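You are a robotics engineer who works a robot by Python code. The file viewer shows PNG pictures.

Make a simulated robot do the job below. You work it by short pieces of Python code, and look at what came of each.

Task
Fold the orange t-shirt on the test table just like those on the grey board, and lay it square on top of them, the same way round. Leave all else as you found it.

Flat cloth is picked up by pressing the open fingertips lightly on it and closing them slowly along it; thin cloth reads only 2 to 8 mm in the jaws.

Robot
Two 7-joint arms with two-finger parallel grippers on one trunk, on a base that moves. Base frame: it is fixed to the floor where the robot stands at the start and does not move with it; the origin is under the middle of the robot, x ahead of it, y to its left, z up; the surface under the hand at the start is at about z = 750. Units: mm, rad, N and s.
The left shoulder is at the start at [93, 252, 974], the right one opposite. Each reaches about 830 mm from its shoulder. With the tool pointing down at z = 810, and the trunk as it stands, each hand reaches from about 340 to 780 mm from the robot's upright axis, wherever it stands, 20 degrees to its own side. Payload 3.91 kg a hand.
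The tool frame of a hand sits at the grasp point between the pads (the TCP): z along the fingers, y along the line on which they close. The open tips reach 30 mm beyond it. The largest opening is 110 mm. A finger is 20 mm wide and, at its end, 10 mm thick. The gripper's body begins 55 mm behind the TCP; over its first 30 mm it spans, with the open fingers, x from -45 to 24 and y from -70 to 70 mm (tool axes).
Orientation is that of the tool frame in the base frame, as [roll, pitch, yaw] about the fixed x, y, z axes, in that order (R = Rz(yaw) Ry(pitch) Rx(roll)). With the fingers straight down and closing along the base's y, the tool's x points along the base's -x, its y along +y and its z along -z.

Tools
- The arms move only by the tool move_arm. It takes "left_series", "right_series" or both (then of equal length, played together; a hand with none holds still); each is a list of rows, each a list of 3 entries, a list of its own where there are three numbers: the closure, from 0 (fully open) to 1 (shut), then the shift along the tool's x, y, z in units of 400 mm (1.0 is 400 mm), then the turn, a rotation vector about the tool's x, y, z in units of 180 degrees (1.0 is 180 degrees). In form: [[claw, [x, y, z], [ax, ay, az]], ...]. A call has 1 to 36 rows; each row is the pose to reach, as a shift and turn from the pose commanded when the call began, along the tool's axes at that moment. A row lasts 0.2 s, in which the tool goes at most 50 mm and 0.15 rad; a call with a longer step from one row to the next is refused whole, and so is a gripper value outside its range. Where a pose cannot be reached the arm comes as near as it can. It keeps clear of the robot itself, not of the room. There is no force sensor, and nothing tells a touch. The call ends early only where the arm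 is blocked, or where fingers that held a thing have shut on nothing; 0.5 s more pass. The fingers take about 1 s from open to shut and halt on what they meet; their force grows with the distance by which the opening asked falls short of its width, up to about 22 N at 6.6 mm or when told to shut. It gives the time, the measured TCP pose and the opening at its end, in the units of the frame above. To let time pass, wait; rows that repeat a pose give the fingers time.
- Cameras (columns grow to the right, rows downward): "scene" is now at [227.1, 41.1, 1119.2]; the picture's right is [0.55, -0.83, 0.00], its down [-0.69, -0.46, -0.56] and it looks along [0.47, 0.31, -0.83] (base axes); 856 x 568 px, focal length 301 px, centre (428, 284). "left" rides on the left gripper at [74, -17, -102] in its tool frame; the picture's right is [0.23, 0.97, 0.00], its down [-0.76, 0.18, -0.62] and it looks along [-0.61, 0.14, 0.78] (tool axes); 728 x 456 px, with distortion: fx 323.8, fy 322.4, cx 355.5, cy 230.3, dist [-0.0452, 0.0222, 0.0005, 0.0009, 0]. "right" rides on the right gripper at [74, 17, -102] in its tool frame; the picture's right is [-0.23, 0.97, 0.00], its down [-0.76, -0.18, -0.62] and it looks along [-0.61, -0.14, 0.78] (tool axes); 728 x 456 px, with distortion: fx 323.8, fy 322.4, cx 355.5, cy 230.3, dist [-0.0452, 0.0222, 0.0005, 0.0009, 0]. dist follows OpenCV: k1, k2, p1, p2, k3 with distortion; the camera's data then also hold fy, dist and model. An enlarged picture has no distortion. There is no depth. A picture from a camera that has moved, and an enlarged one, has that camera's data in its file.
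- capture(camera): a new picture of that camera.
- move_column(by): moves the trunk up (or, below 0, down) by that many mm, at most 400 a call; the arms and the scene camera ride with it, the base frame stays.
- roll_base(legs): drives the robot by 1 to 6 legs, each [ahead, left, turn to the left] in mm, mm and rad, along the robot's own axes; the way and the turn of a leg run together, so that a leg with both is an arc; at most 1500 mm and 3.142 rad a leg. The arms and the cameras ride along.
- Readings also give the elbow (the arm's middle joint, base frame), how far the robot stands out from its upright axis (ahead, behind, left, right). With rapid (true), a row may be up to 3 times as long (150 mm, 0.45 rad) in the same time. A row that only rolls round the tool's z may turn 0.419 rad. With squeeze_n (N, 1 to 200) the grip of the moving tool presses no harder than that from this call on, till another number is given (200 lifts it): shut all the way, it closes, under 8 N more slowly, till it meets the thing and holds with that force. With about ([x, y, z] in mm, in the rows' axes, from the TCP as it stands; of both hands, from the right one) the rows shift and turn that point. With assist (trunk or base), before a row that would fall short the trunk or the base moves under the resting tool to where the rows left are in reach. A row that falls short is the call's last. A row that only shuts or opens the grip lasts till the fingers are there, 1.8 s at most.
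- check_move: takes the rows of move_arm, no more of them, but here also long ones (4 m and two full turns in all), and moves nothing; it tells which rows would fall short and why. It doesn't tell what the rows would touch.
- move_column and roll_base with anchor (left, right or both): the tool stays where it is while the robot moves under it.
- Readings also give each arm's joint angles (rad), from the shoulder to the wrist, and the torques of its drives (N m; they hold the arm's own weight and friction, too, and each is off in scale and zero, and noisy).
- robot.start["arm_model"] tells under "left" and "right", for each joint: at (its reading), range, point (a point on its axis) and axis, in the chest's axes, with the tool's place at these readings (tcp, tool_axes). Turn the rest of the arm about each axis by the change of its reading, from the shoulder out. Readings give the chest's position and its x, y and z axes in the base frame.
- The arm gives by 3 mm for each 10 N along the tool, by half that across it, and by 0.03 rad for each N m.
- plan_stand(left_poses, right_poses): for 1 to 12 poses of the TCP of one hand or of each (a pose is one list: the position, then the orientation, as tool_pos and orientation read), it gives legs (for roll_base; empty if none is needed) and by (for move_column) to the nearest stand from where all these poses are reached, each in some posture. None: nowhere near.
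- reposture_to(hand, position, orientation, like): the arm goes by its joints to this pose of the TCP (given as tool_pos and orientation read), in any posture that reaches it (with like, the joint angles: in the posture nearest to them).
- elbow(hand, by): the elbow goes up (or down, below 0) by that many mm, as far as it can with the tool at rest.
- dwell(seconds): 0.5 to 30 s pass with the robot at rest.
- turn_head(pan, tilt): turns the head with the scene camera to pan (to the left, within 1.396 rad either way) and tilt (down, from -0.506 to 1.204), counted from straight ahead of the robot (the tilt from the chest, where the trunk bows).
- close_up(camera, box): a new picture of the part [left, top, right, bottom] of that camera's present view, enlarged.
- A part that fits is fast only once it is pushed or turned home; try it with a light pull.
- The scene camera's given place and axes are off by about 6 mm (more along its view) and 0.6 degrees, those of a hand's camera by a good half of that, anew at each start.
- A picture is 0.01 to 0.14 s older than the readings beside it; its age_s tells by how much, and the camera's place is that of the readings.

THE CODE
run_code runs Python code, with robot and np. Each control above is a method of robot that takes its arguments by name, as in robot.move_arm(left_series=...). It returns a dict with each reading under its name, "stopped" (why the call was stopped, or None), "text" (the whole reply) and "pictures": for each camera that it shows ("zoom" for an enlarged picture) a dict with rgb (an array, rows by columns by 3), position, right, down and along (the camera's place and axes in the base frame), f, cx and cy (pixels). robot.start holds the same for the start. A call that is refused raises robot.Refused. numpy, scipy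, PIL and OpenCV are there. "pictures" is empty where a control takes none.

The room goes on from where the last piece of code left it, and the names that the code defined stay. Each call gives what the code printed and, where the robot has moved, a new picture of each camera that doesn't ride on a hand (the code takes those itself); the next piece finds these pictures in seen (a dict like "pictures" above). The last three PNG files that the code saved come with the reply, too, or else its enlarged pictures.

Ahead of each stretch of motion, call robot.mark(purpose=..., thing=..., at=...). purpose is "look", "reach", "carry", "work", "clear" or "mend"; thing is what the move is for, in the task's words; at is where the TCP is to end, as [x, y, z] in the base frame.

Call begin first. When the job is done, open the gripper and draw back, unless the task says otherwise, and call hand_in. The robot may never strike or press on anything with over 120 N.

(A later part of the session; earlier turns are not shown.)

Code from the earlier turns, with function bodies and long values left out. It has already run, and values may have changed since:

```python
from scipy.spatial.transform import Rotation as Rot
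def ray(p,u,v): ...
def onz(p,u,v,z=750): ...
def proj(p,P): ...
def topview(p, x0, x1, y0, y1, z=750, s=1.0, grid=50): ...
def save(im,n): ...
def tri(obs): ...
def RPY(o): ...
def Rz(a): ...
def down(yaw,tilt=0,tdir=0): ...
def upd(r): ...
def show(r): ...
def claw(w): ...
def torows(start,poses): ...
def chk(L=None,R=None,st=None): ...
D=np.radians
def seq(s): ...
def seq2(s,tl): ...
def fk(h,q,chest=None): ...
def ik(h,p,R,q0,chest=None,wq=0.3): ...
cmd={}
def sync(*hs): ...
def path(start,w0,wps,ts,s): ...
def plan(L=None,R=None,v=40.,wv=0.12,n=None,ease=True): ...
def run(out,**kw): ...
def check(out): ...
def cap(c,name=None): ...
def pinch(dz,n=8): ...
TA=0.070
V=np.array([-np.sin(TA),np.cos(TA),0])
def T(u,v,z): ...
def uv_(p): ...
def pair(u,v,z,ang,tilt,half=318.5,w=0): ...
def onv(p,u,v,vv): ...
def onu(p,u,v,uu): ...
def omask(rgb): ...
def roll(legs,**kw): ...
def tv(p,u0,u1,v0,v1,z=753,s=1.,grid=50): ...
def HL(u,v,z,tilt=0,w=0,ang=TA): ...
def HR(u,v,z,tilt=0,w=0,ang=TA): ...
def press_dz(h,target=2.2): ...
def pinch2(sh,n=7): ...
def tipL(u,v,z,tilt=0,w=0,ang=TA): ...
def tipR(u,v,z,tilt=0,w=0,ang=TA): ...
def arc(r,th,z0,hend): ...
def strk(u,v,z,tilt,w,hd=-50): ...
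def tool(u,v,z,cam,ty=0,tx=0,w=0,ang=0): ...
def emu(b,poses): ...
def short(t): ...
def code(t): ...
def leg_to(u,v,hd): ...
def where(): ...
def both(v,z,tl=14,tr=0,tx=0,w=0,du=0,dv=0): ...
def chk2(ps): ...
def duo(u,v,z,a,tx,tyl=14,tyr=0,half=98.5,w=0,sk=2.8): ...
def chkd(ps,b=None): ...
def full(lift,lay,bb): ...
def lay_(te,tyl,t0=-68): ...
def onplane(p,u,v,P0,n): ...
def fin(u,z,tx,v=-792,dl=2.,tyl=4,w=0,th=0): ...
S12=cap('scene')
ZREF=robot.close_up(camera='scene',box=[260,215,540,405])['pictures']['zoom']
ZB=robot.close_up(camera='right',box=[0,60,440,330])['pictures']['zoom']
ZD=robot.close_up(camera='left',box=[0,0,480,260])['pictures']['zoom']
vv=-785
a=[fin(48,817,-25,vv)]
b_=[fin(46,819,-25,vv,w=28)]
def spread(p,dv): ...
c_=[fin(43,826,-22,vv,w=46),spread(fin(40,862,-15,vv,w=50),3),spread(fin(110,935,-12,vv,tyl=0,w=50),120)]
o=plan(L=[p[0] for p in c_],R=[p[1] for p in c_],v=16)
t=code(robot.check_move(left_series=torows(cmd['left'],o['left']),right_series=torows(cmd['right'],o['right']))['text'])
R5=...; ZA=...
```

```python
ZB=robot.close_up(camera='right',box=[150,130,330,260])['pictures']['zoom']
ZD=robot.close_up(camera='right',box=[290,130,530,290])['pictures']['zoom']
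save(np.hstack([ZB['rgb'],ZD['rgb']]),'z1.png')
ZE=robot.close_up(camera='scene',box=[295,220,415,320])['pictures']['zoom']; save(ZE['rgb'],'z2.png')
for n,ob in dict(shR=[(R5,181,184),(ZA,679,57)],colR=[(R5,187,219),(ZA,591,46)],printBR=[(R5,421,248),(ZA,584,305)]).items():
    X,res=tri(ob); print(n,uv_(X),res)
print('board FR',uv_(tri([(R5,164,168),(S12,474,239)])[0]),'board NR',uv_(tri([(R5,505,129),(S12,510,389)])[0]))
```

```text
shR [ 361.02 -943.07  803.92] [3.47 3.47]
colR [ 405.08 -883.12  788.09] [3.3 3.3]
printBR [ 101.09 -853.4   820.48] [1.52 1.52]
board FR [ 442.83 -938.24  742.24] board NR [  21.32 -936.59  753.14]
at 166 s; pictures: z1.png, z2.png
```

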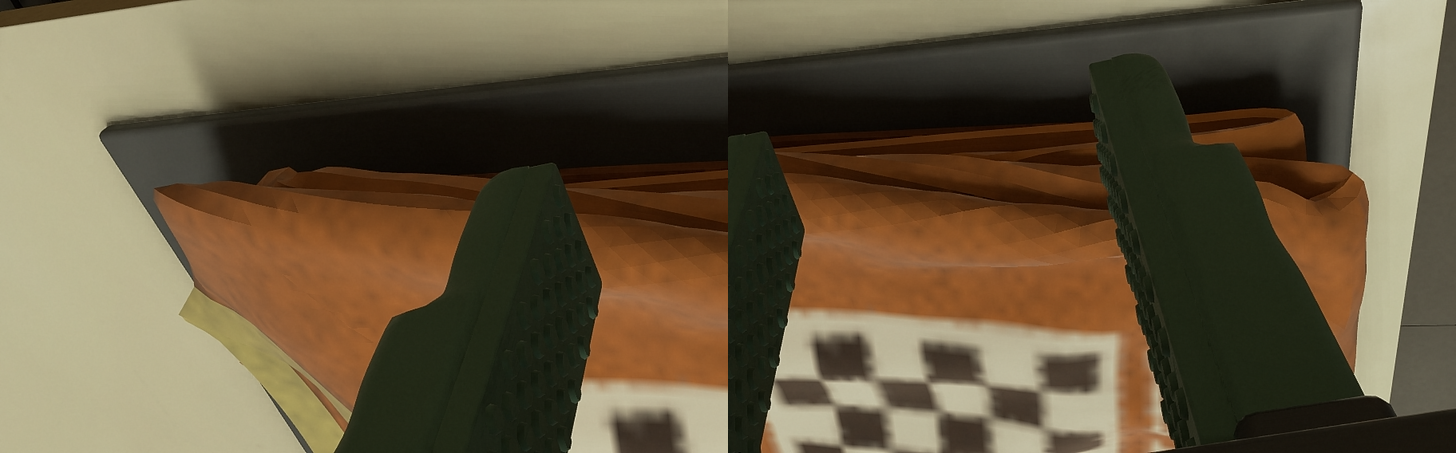

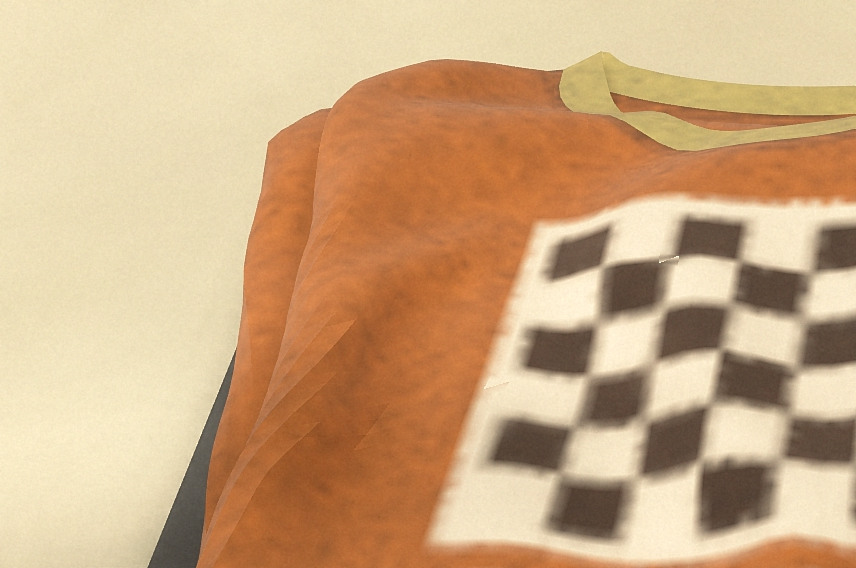

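```python
robot.mark(purpose='reach',thing='folded orange t-shirt: its sides at the collar end',at=T(275,-585,830).tolist())
r=roll([leg_to(-305,-795,0)]); where()
r=upd(robot.turn_head(pan=0,tilt=0.9))
def padL(u,v,z,w=90,a=0,lean=0):
    R=Rz(TA+D(a))*Rot.from_rotvec([D(-lean),0,0])*down(D(90)); return (T(u,v,z)-R.apply([0,0,30]),R,w)
def padR(u,v,z,w=90,a=0,lean=0):
    R=Rz(TA+D(a))*Rot.from_rotvec([D(lean),0,0])*down(D(-90)); return (T(u,v,z)-R.apply([0,0,30]),R,w)
Lw=[padL(270,-545,915,70,90),padL(270,-560,880,90,0,8)]; Rw=[padR(270,-1000,915,70),padR(270,-990,880,90,0,8)]
o=plan(L=Lw,R=Rw,v=30,wv=0.14); check(o)
S13=cap('scene'); ZA=robot.close_up(camera='scene',box=[230,170,610,450])['pictures']['zoom']; save(ZA['rgb'],'z0.png')
```

```text
base [-302.32 -796.1 ] 0.2
left tip [ 259.77 -540.85  938.97] w 50.2
right tip [ 267.4  -978.44  935.17] w 48.9
25 rows: left hand would fall short: row 25 (row 25: joint 1, 7 at its end (1 is at the shoulder); short by 1.0 mm and 2.513 rad; another posture of the arm reaches the last pose; with assist the robot looks for a place from which the rows are in reach)
at 169 s; pictures: scene, z0.png
```

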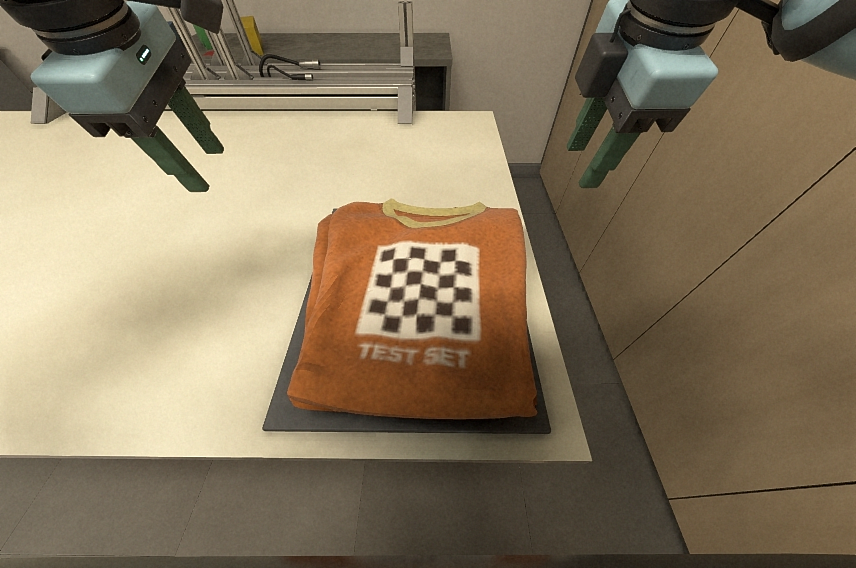

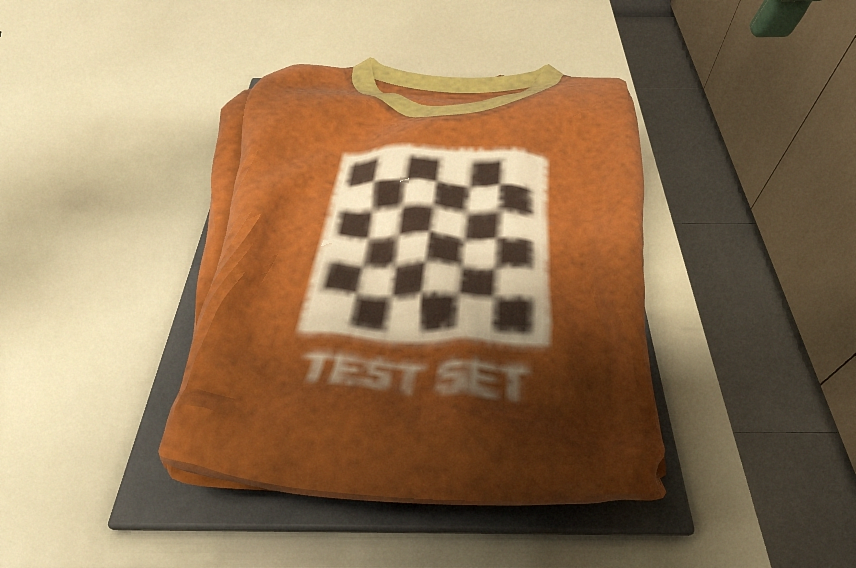

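```python
for n,ob in dict(hemL=[(ZE,268,143),(ZA,221,110)],colL=[(ZE,604,52),(ZA,372,58)],printTL=[(ZE,535,221),(ZA,343,154)],printBL=[(ZE,428,545),(ZA,297,332)],hump=[(ZE,440,60),(ZA,300,65)],sq=[(ZE,710,238),(ZA,424,168)],board=[(ZREF,62,533),(ZA,109,525)]).items():
    X,res=tri(ob); print(n,uv_(X),res)
Lw=[padL(270,-540,920,70,90),padL(270,-550,890,90,15,6)]; Rw=[padR(270,-995,920,70),padR(270,-995,890,90,0,6)]
o=plan(L=Lw,R=Rw,v=30,wv=0.14)
t=code(robot.check_move(left_series=torows(cmd['left'],o['left']),right_series=torows(cmd['right'],o['right']))['text']); print(t)
if t=='ok':
    r=run(o); where()
    L5=cap('left','left.png'); R5=cap('right','right.png')
```

```text
hemL [ 301.94 -618.81  819.86] [0.19 0.19]
colL [ 388.88 -726.56  805.38] [0.21 0.21]
printTL [ 256.31 -717.49  818.15] [0.27 0.27]
printBL [ 112.82 -706.28  814.31] [0.12 0.12]
hump [ 361.74 -669.2   817.77] [0.94 0.94]
sq [ 233.74 -776.87  827.16] [0.42 0.42]
board [  21.64 -602.92  754.75] [0.02 0.02]
ok
left err [-0.09  0.3   0.06] 0.007
right err [ 0.35 -0.39 -0.14] 0.004
base [-302.12 -796.12] 0.2
left tip [ 269.79 -549.55  890.05] w 91.3
right tip [ 270.21 -995.38  889.87] w 91.0
at 175 s; pictures: scene, left.png, right.png
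```

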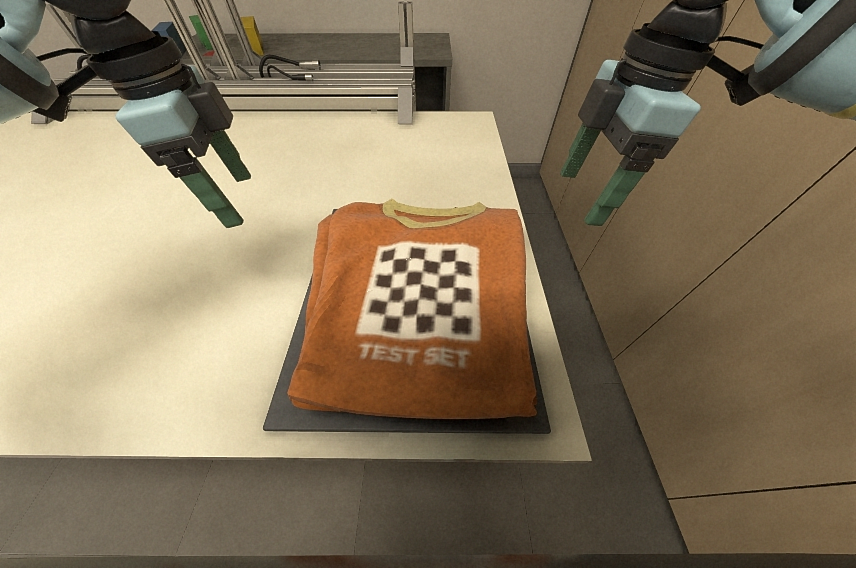

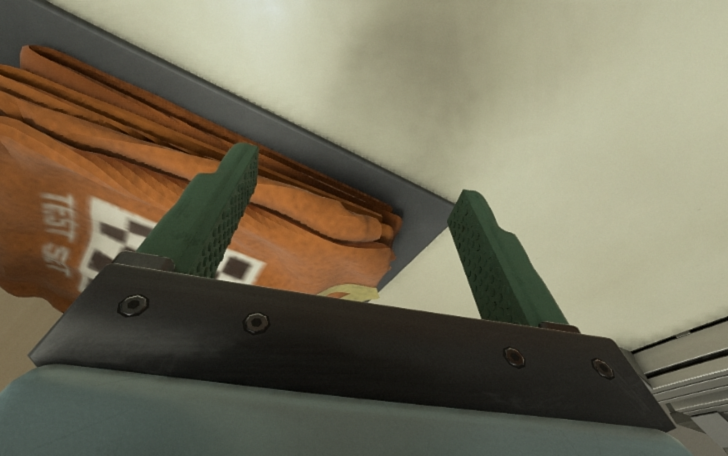

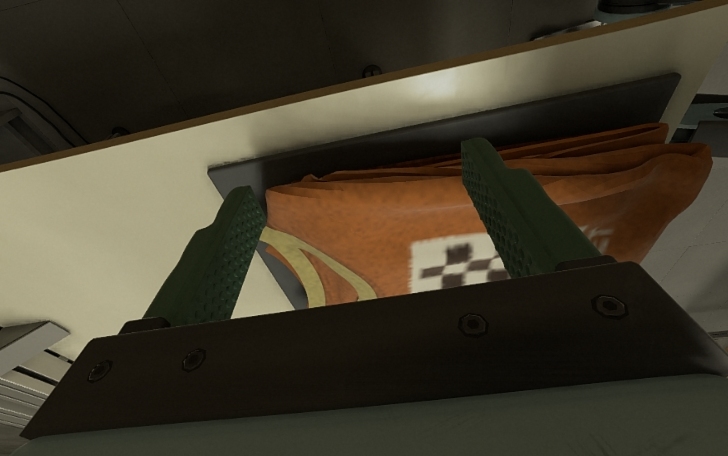

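```python
ZL=robot.close_up(camera='left',box=[220,130,460,310])['pictures']['zoom']; save(ZL['rgb'],'z1.png')
ZR=robot.close_up(camera='right',box=[200,110,500,310])['pictures']['zoom']; save(ZR['rgb'],'z2.png')
print('board corner L',uv_(onz(L5,455,205,757)),'board edge',uv_(onz(L5,200,77,755)),'R',uv_(onz(R5,208,171,757)),uv_(onz(R5,678,75,757)))
save(np.hstack([tv(L5,0,440,-760,-560,z=812,s=1.8,grid=20),tv(R5,0,440,-1000,-800,z=812,s=1.8,grid=20),tv(ZA,0,440,-960,-590,z=815,s=1.8,grid=20)]),'top2.png')
```

```text
board corner L [ 414.27 -611.51  757.  ] board edge [ 159.2  -607.68  755.  ] R [ 417.76 -947.28  757.  ] [  19.87 -940.57  757.  ]
at 175 s; pictures: z1.png, z2.png, top2.png
```

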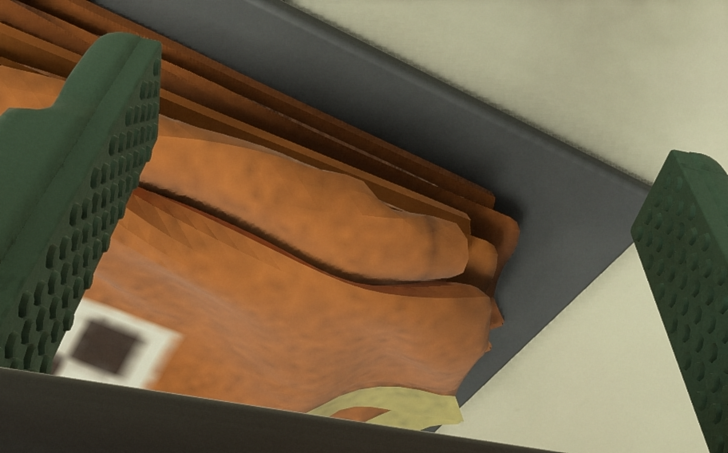

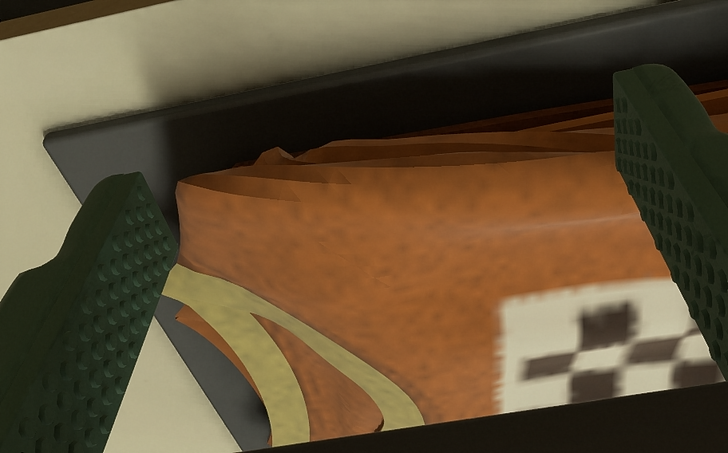

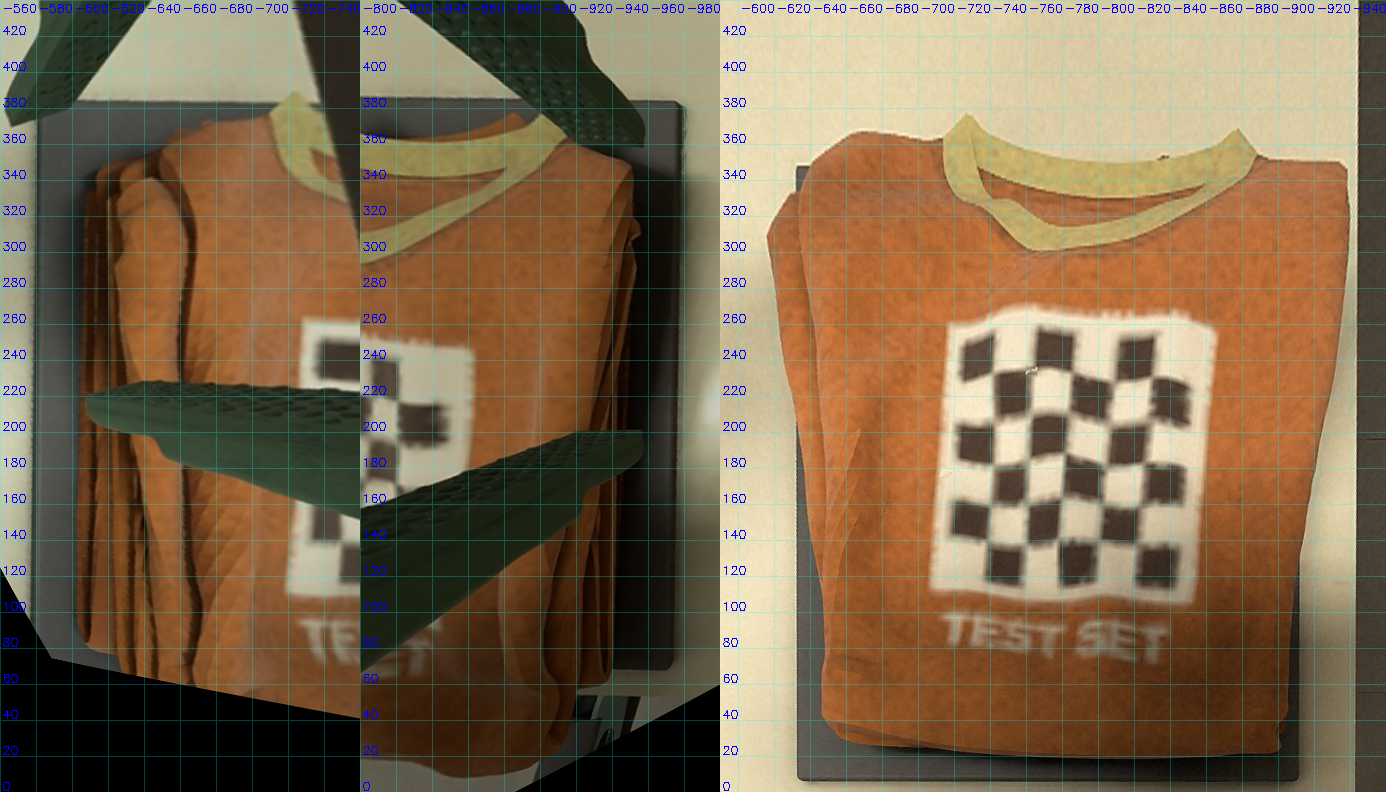

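```python
robot.mark(purpose='work',thing='folded orange t-shirt: pat its sides square with the stack',at=T(280,-630,829).tolist())
Lw=[padL(280,-590,835,70,2,0),padL(280,-603,800,70),padL(280,-614,799,70)]; Rw=[padR(285,-980,832,70),padR(285,-970,796,70),padR(285,-956,795,70)]
o=plan(L=Lw,R=Rw,v=18); 
t=code(robot.check_move(left_series=torows(cmd['left'],o['left']),right_series=torows(cmd['right'],o['right']))['text']); print(t)
if t=='ok':
    r=run(o); where()
    r=run(plan(L=[padL(280,-630,799,70)],R=[padR(285,-924,795,70)],v=6)); where()
    L5=cap('left','left.png'); R5=cap('right','right.png')
    ZB=robot.close_up(camera='scene',box=[230,170,610,450])['pictures']['zoom']; save(ZB['rgb'],'z0.png')
```

```text
ok
left err [ 0.14  0.41 -0.5 ] 0.004
right err [ 0.13  0.63 -0.3 ] 0.003
base [-302.12 -796.12] 0.2
left tip [ 280.06 -613.57  798.5 ] w 70.2
right tip [ 285.25 -955.39  794.7 ] w 69.9
left err [0.32 1.77 1.1 ] 0.01
right err [ 0.57 -1.9   0.4 ] 0.005
base [-302.12 -796.12] 0.2
left tip [ 280.49 -628.1   800.1 ] w 70.2
right tip [ 285.48 -926.08  795.4 ] w 69.9
at 180 s; pictures: scene, left.png, right.png, z0.png
```

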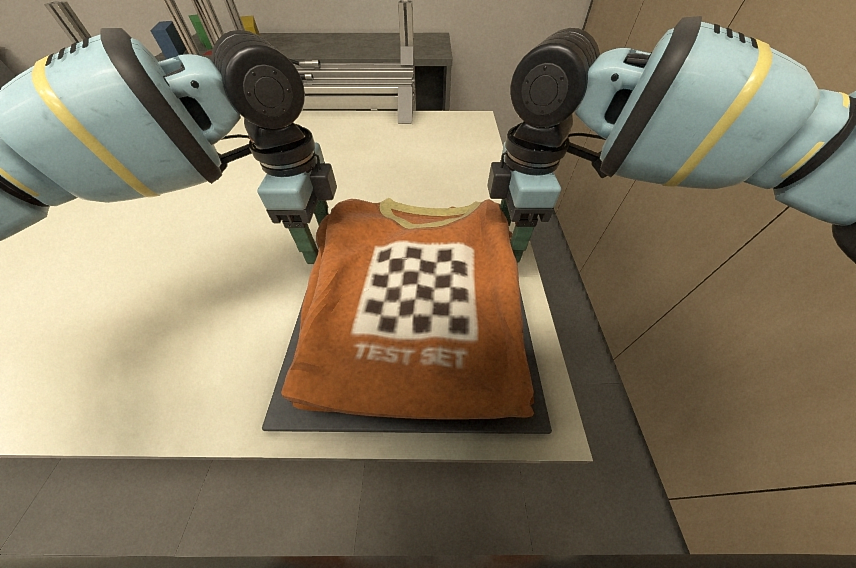

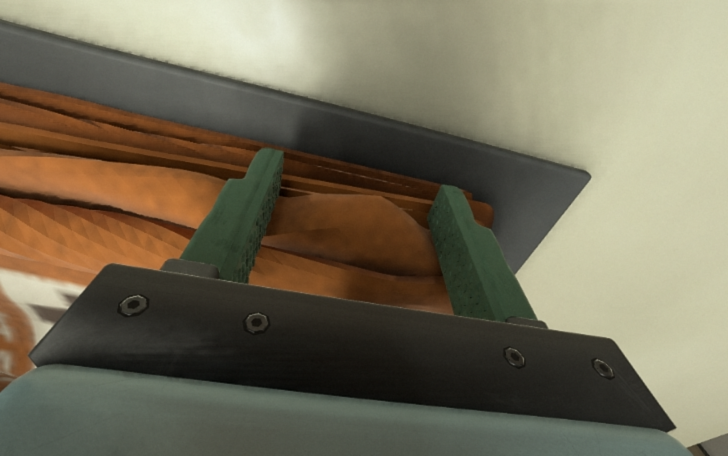

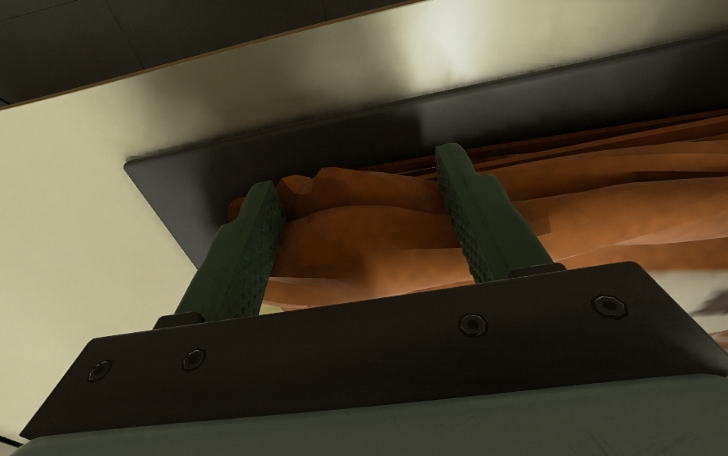

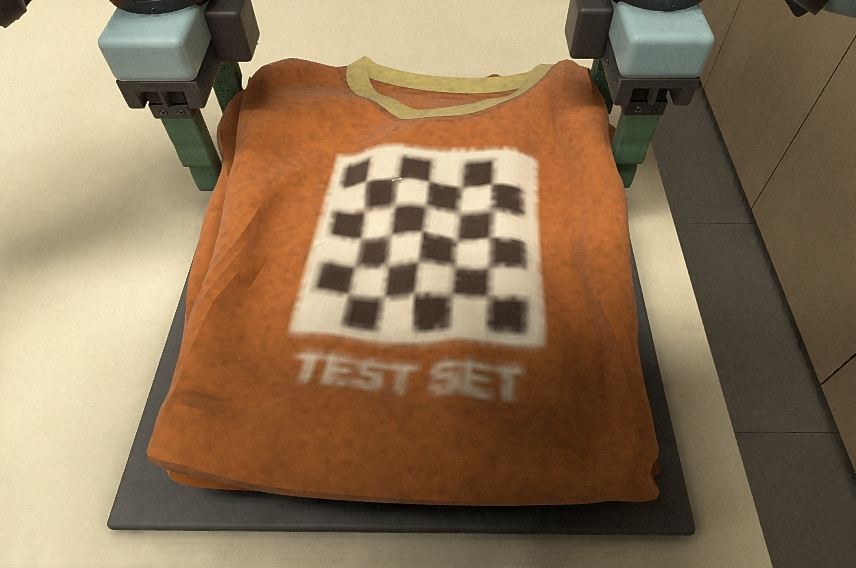

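```python
robot.mark(purpose='clear',thing='folded orange t-shirt',at=T(240,-530,950).tolist())
Lw=[padL(280,-603,801,70),padL(275,-580,835,80),padL(240,-535,915,110)]; Rw=[padR(285,-958,797,70),padR(280,-982,831,80),padR(240,-1010,915,110)]
o=plan(L=Lw,R=Rw,v=20)
t=code(robot.check_move(left_series=torows(cmd['left'],o['left']),right_series=torows(cmd['right'],o['right']))['text']); print(t)
if t=='ok':
    r=run(o); where()
    L5=cap('left'); R5=cap('right')
    ZB=robot.close_up(camera='scene',box=[230,170,610,450])['pictures']['zoom']; save(ZB['rgb'],'z0.png')
    save(np.hstack([L5['rgb'],R5['rgb']]),'z1.png')
    save(np.hstack([tv(ZREF,-20,440,-960,-590,z=795,s=1.6),tv(ZB,-20,440,-960,-590,z=815,s=1.6)]),'top2.png')
```

```text
ok
left err [ 0.37  0.6  -0.4 ] 0.006
right err [-0.25 -0.06 -0.4 ] 0.003
base [-302.12 -796.12] 0.2
left tip [ 240.24 -534.48  914.6 ] w 108.3
right tip [  239.79 -1009.98   914.6 ] w 108.5
at 183 s; pictures: scene, z0.png, z1.png, top2.png
```

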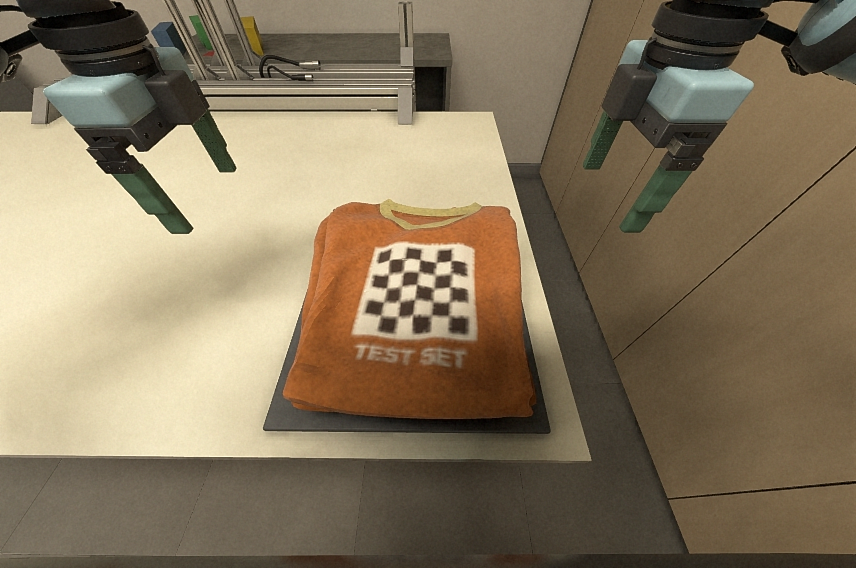

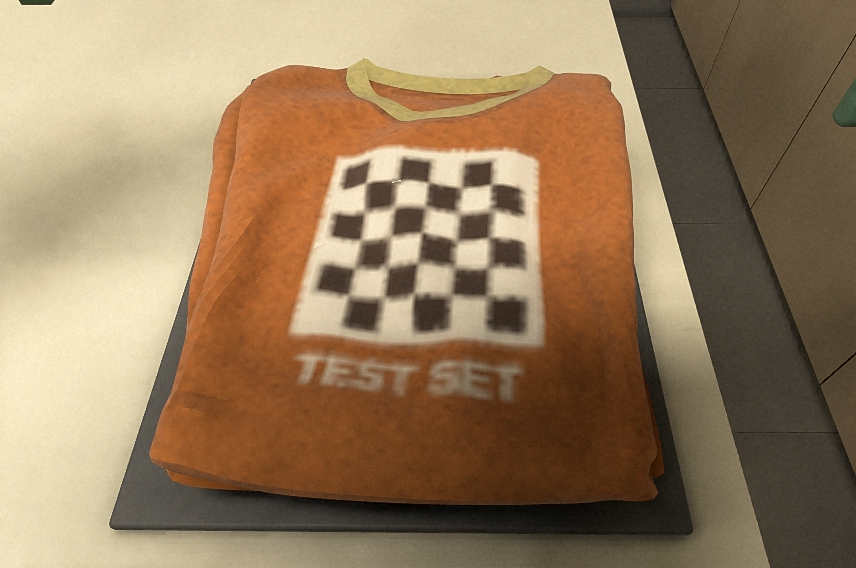

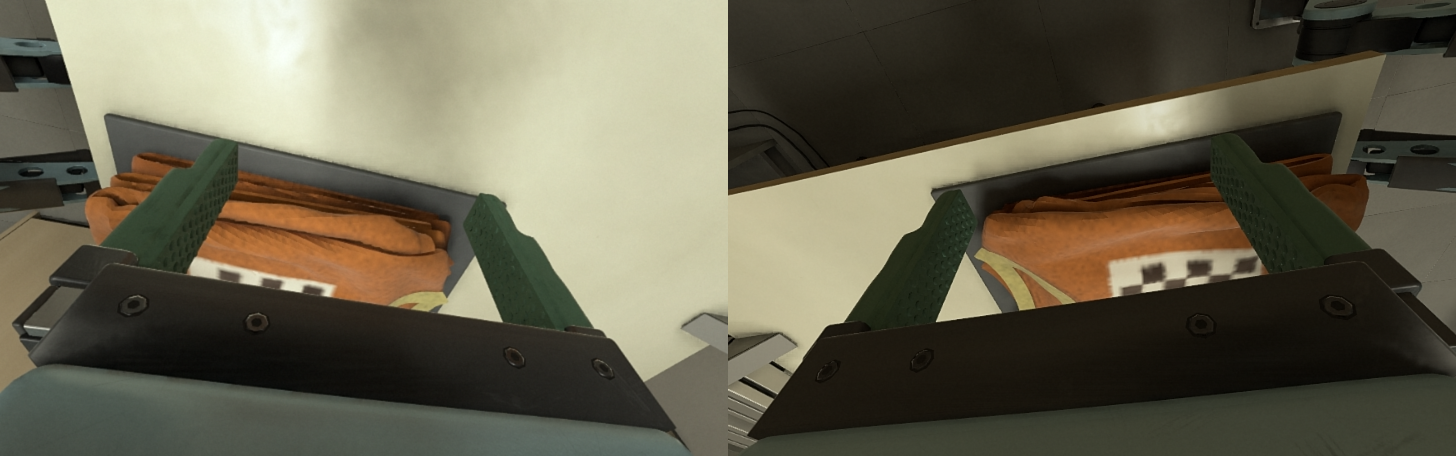

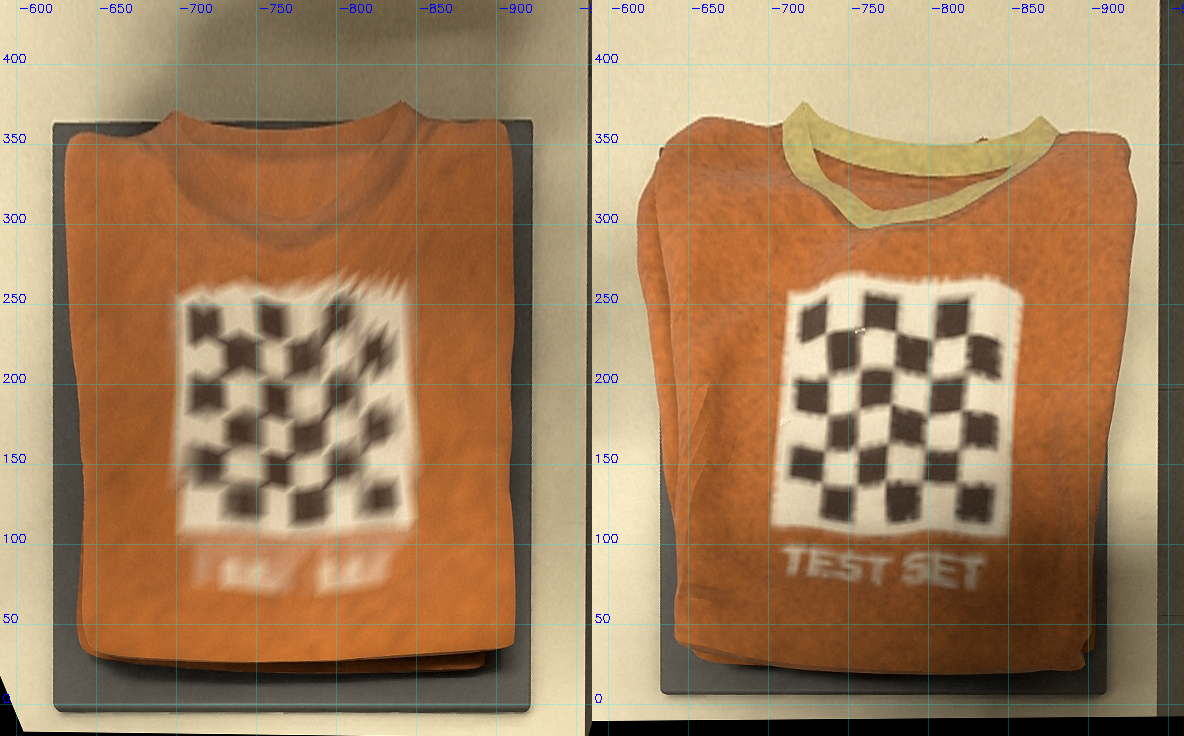

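```python
robot.mark(purpose='work',thing='folded orange t-shirt: pat its sides square with the stack',at=T(283,-640,836).tolist())
Lw=[padL(278,-585,840,36),padL(283,-602,807,32),padL(283,-616,806,32)]; Rw=[padR(280,-975,836,36),padR(287,-958,803,32),padR(287,-944,802,32)]
o=plan(L=Lw,R=Rw,v=20)
t=code(robot.check_move(left_series=torows(cmd['left'],o['left']),right_series=torows(cmd['right'],o['right']))['text']); print(t)
if t=='ok':
    r=run(o)
    r=run(plan(L=[padL(283,-642,806,32)],R=[padR(287,-912,802,32)],v=6)); where()
    L5=cap('left'); R5=cap('right'); save(np.hstack([L5['rgb'],R5['rgb']]),'z1.png')
    ZB=robot.close_up(camera='scene',box=[230,170,610,450])['pictures']['zoom']; save(ZB['rgb'],'z0.png')
```

```text
ok
left err [-0.19  0.4   0.1 ] 0.002
right err [ 0.18 -0.39  0.1 ] 0.006
left err [-0.31 -0.17 -0.3 ] 0.004
right err [0.31 0.29 0.3 ] 0.003
base [-302.12 -796.12] 0.2
left tip [ 282.57 -642.14  805.7 ] w 31.6
right tip [ 287.29 -911.79  802.3 ] w 31.6
at 188 s; pictures: scene, z1.png, z0.png
```

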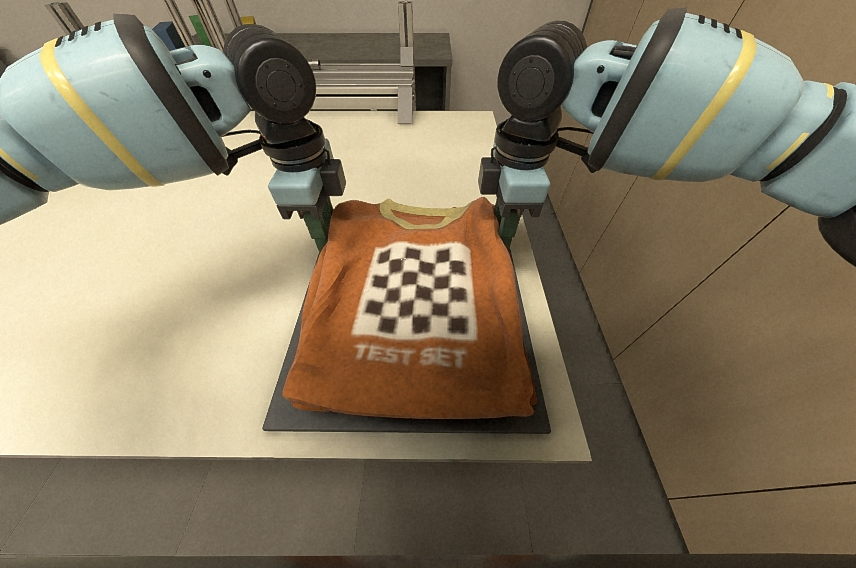

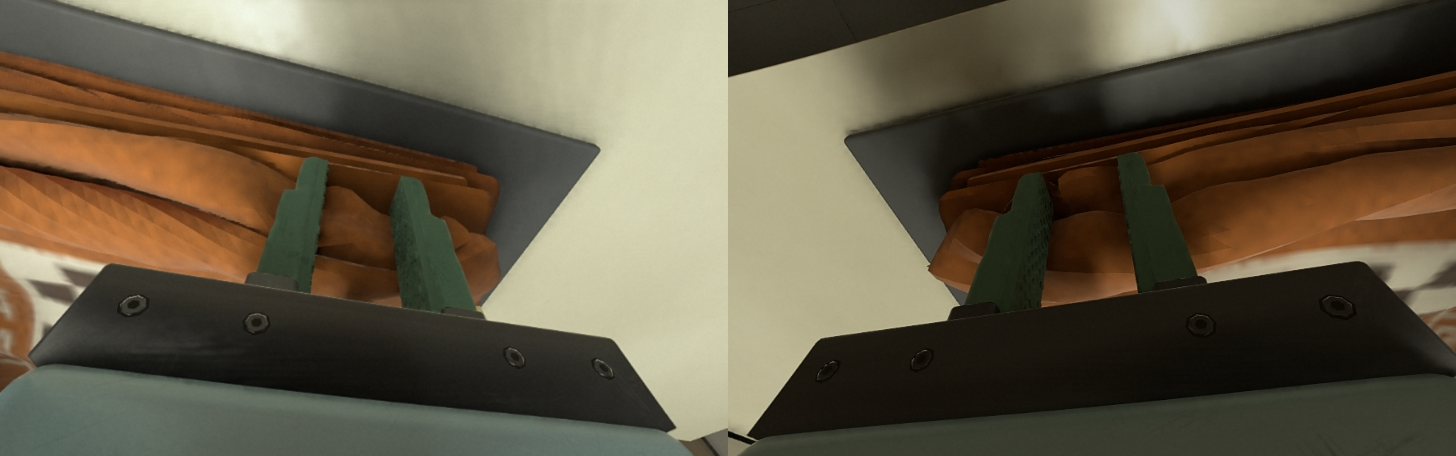

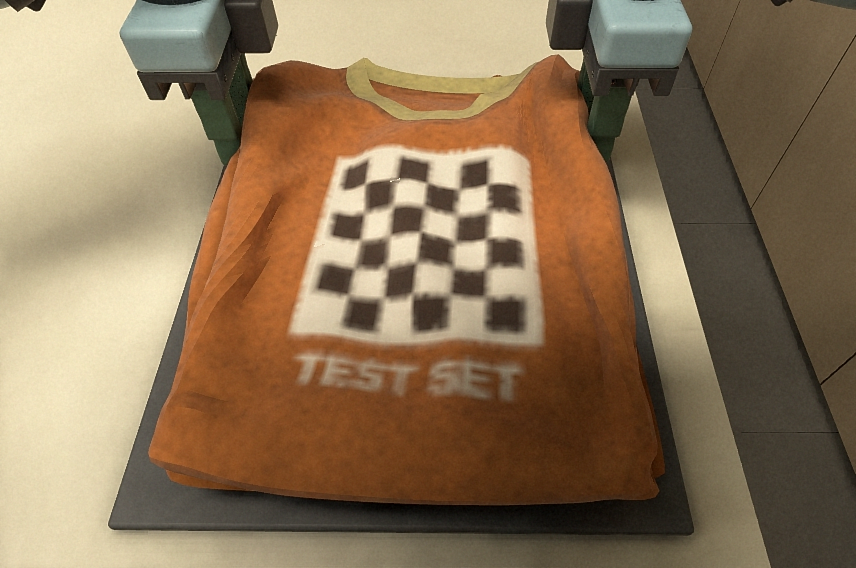

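```python
robot.mark(purpose='clear',thing='folded orange t-shirt',at=T(190,-520,975).tolist())
Lw=[padL(283,-605,808,32),padL(275,-578,845,55),padL(190,-520,945,110)]; Rw=[padR(287,-955,804,32),padR(280,-980,841,55),padR(190,-1030,945,110)]
o=plan(L=Lw,R=Rw,v=20)
t=code(robot.check_move(left_series=torows(cmd['left'],o['left']),right_series=torows(cmd['right'],o['right']))['text']); print(t)
if t=='ok':
    r=run(o); where()
    L5=cap('left'); R5=cap('right')
    ZB=robot.close_up(camera='scene',box=[230,170,610,450])['pictures']['zoom']; save(ZB['rgb'],'z0.png')
    ZL=robot.close_up(camera='left',box=[100,100,520,330])['pictures']['zoom']; ZR=robot.close_up(camera='right',box=[170,100,590,330])['pictures']['zoom']
    save(np.hstack([ZL['rgb'],ZR['rgb']]),'z1.png')
    save(np.hstack([tv(ZREF,-20,440,-960,-590,z=795,s=1.6),tv(ZB,-20,440,-960,-590,z=818,s=1.6)]),'top2.png')
```

```text
ok
left err [ 0.1  -0.06  0.5 ] 0.004
right err [0.12 0.19 0.1 ] 0.007
base [-302.12 -796.12] 0.2
left tip [ 190.2  -520.07  945.5 ] w 108.3
right tip [  190.31 -1029.76   945.1 ] w 107.7
at 191 s; pictures: scene, z0.png, z1.png, top2.png
```

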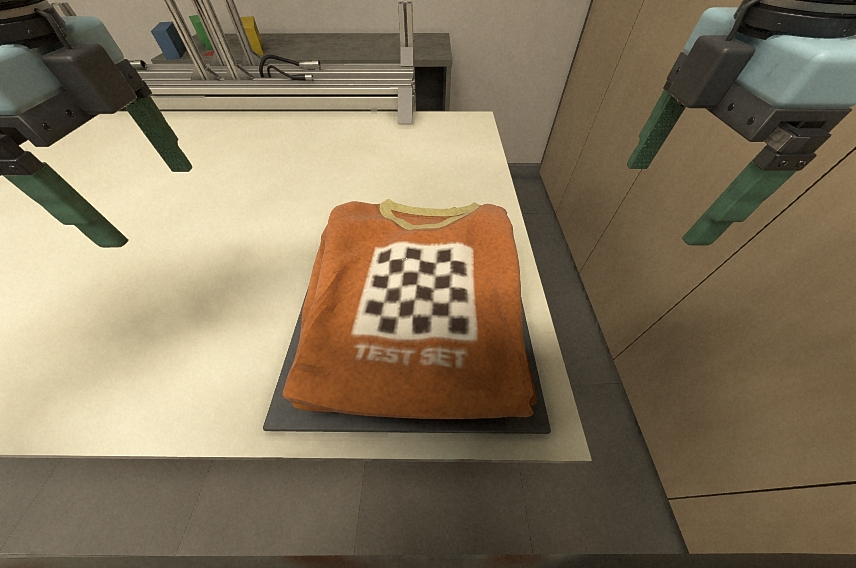

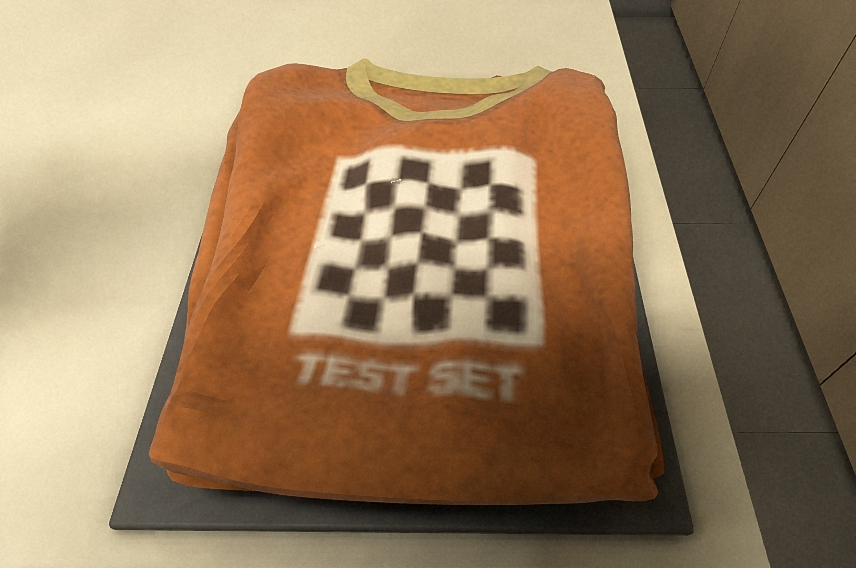

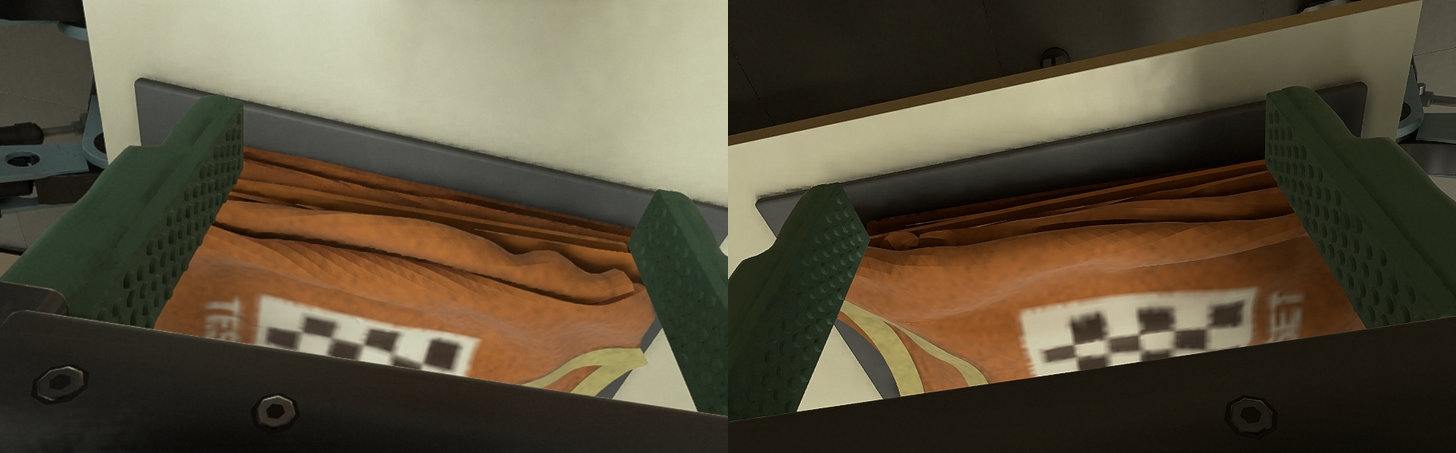

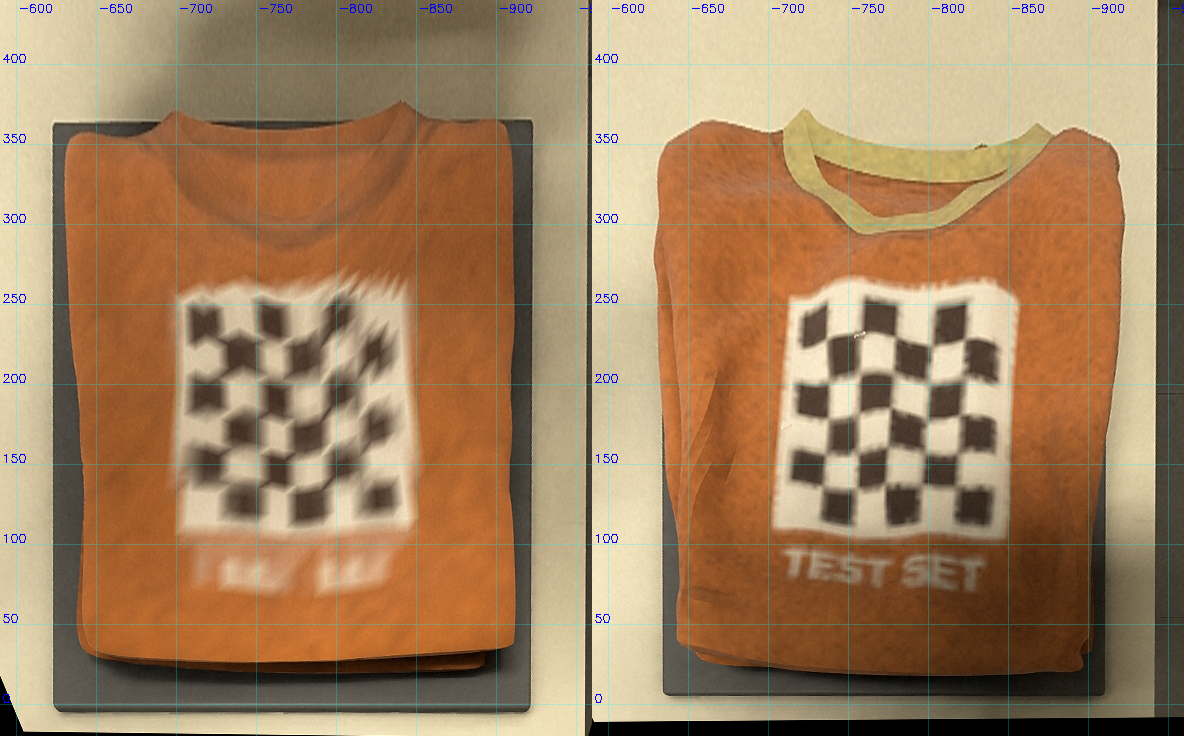

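Request:
hand_in()

```text
Handed in.
```

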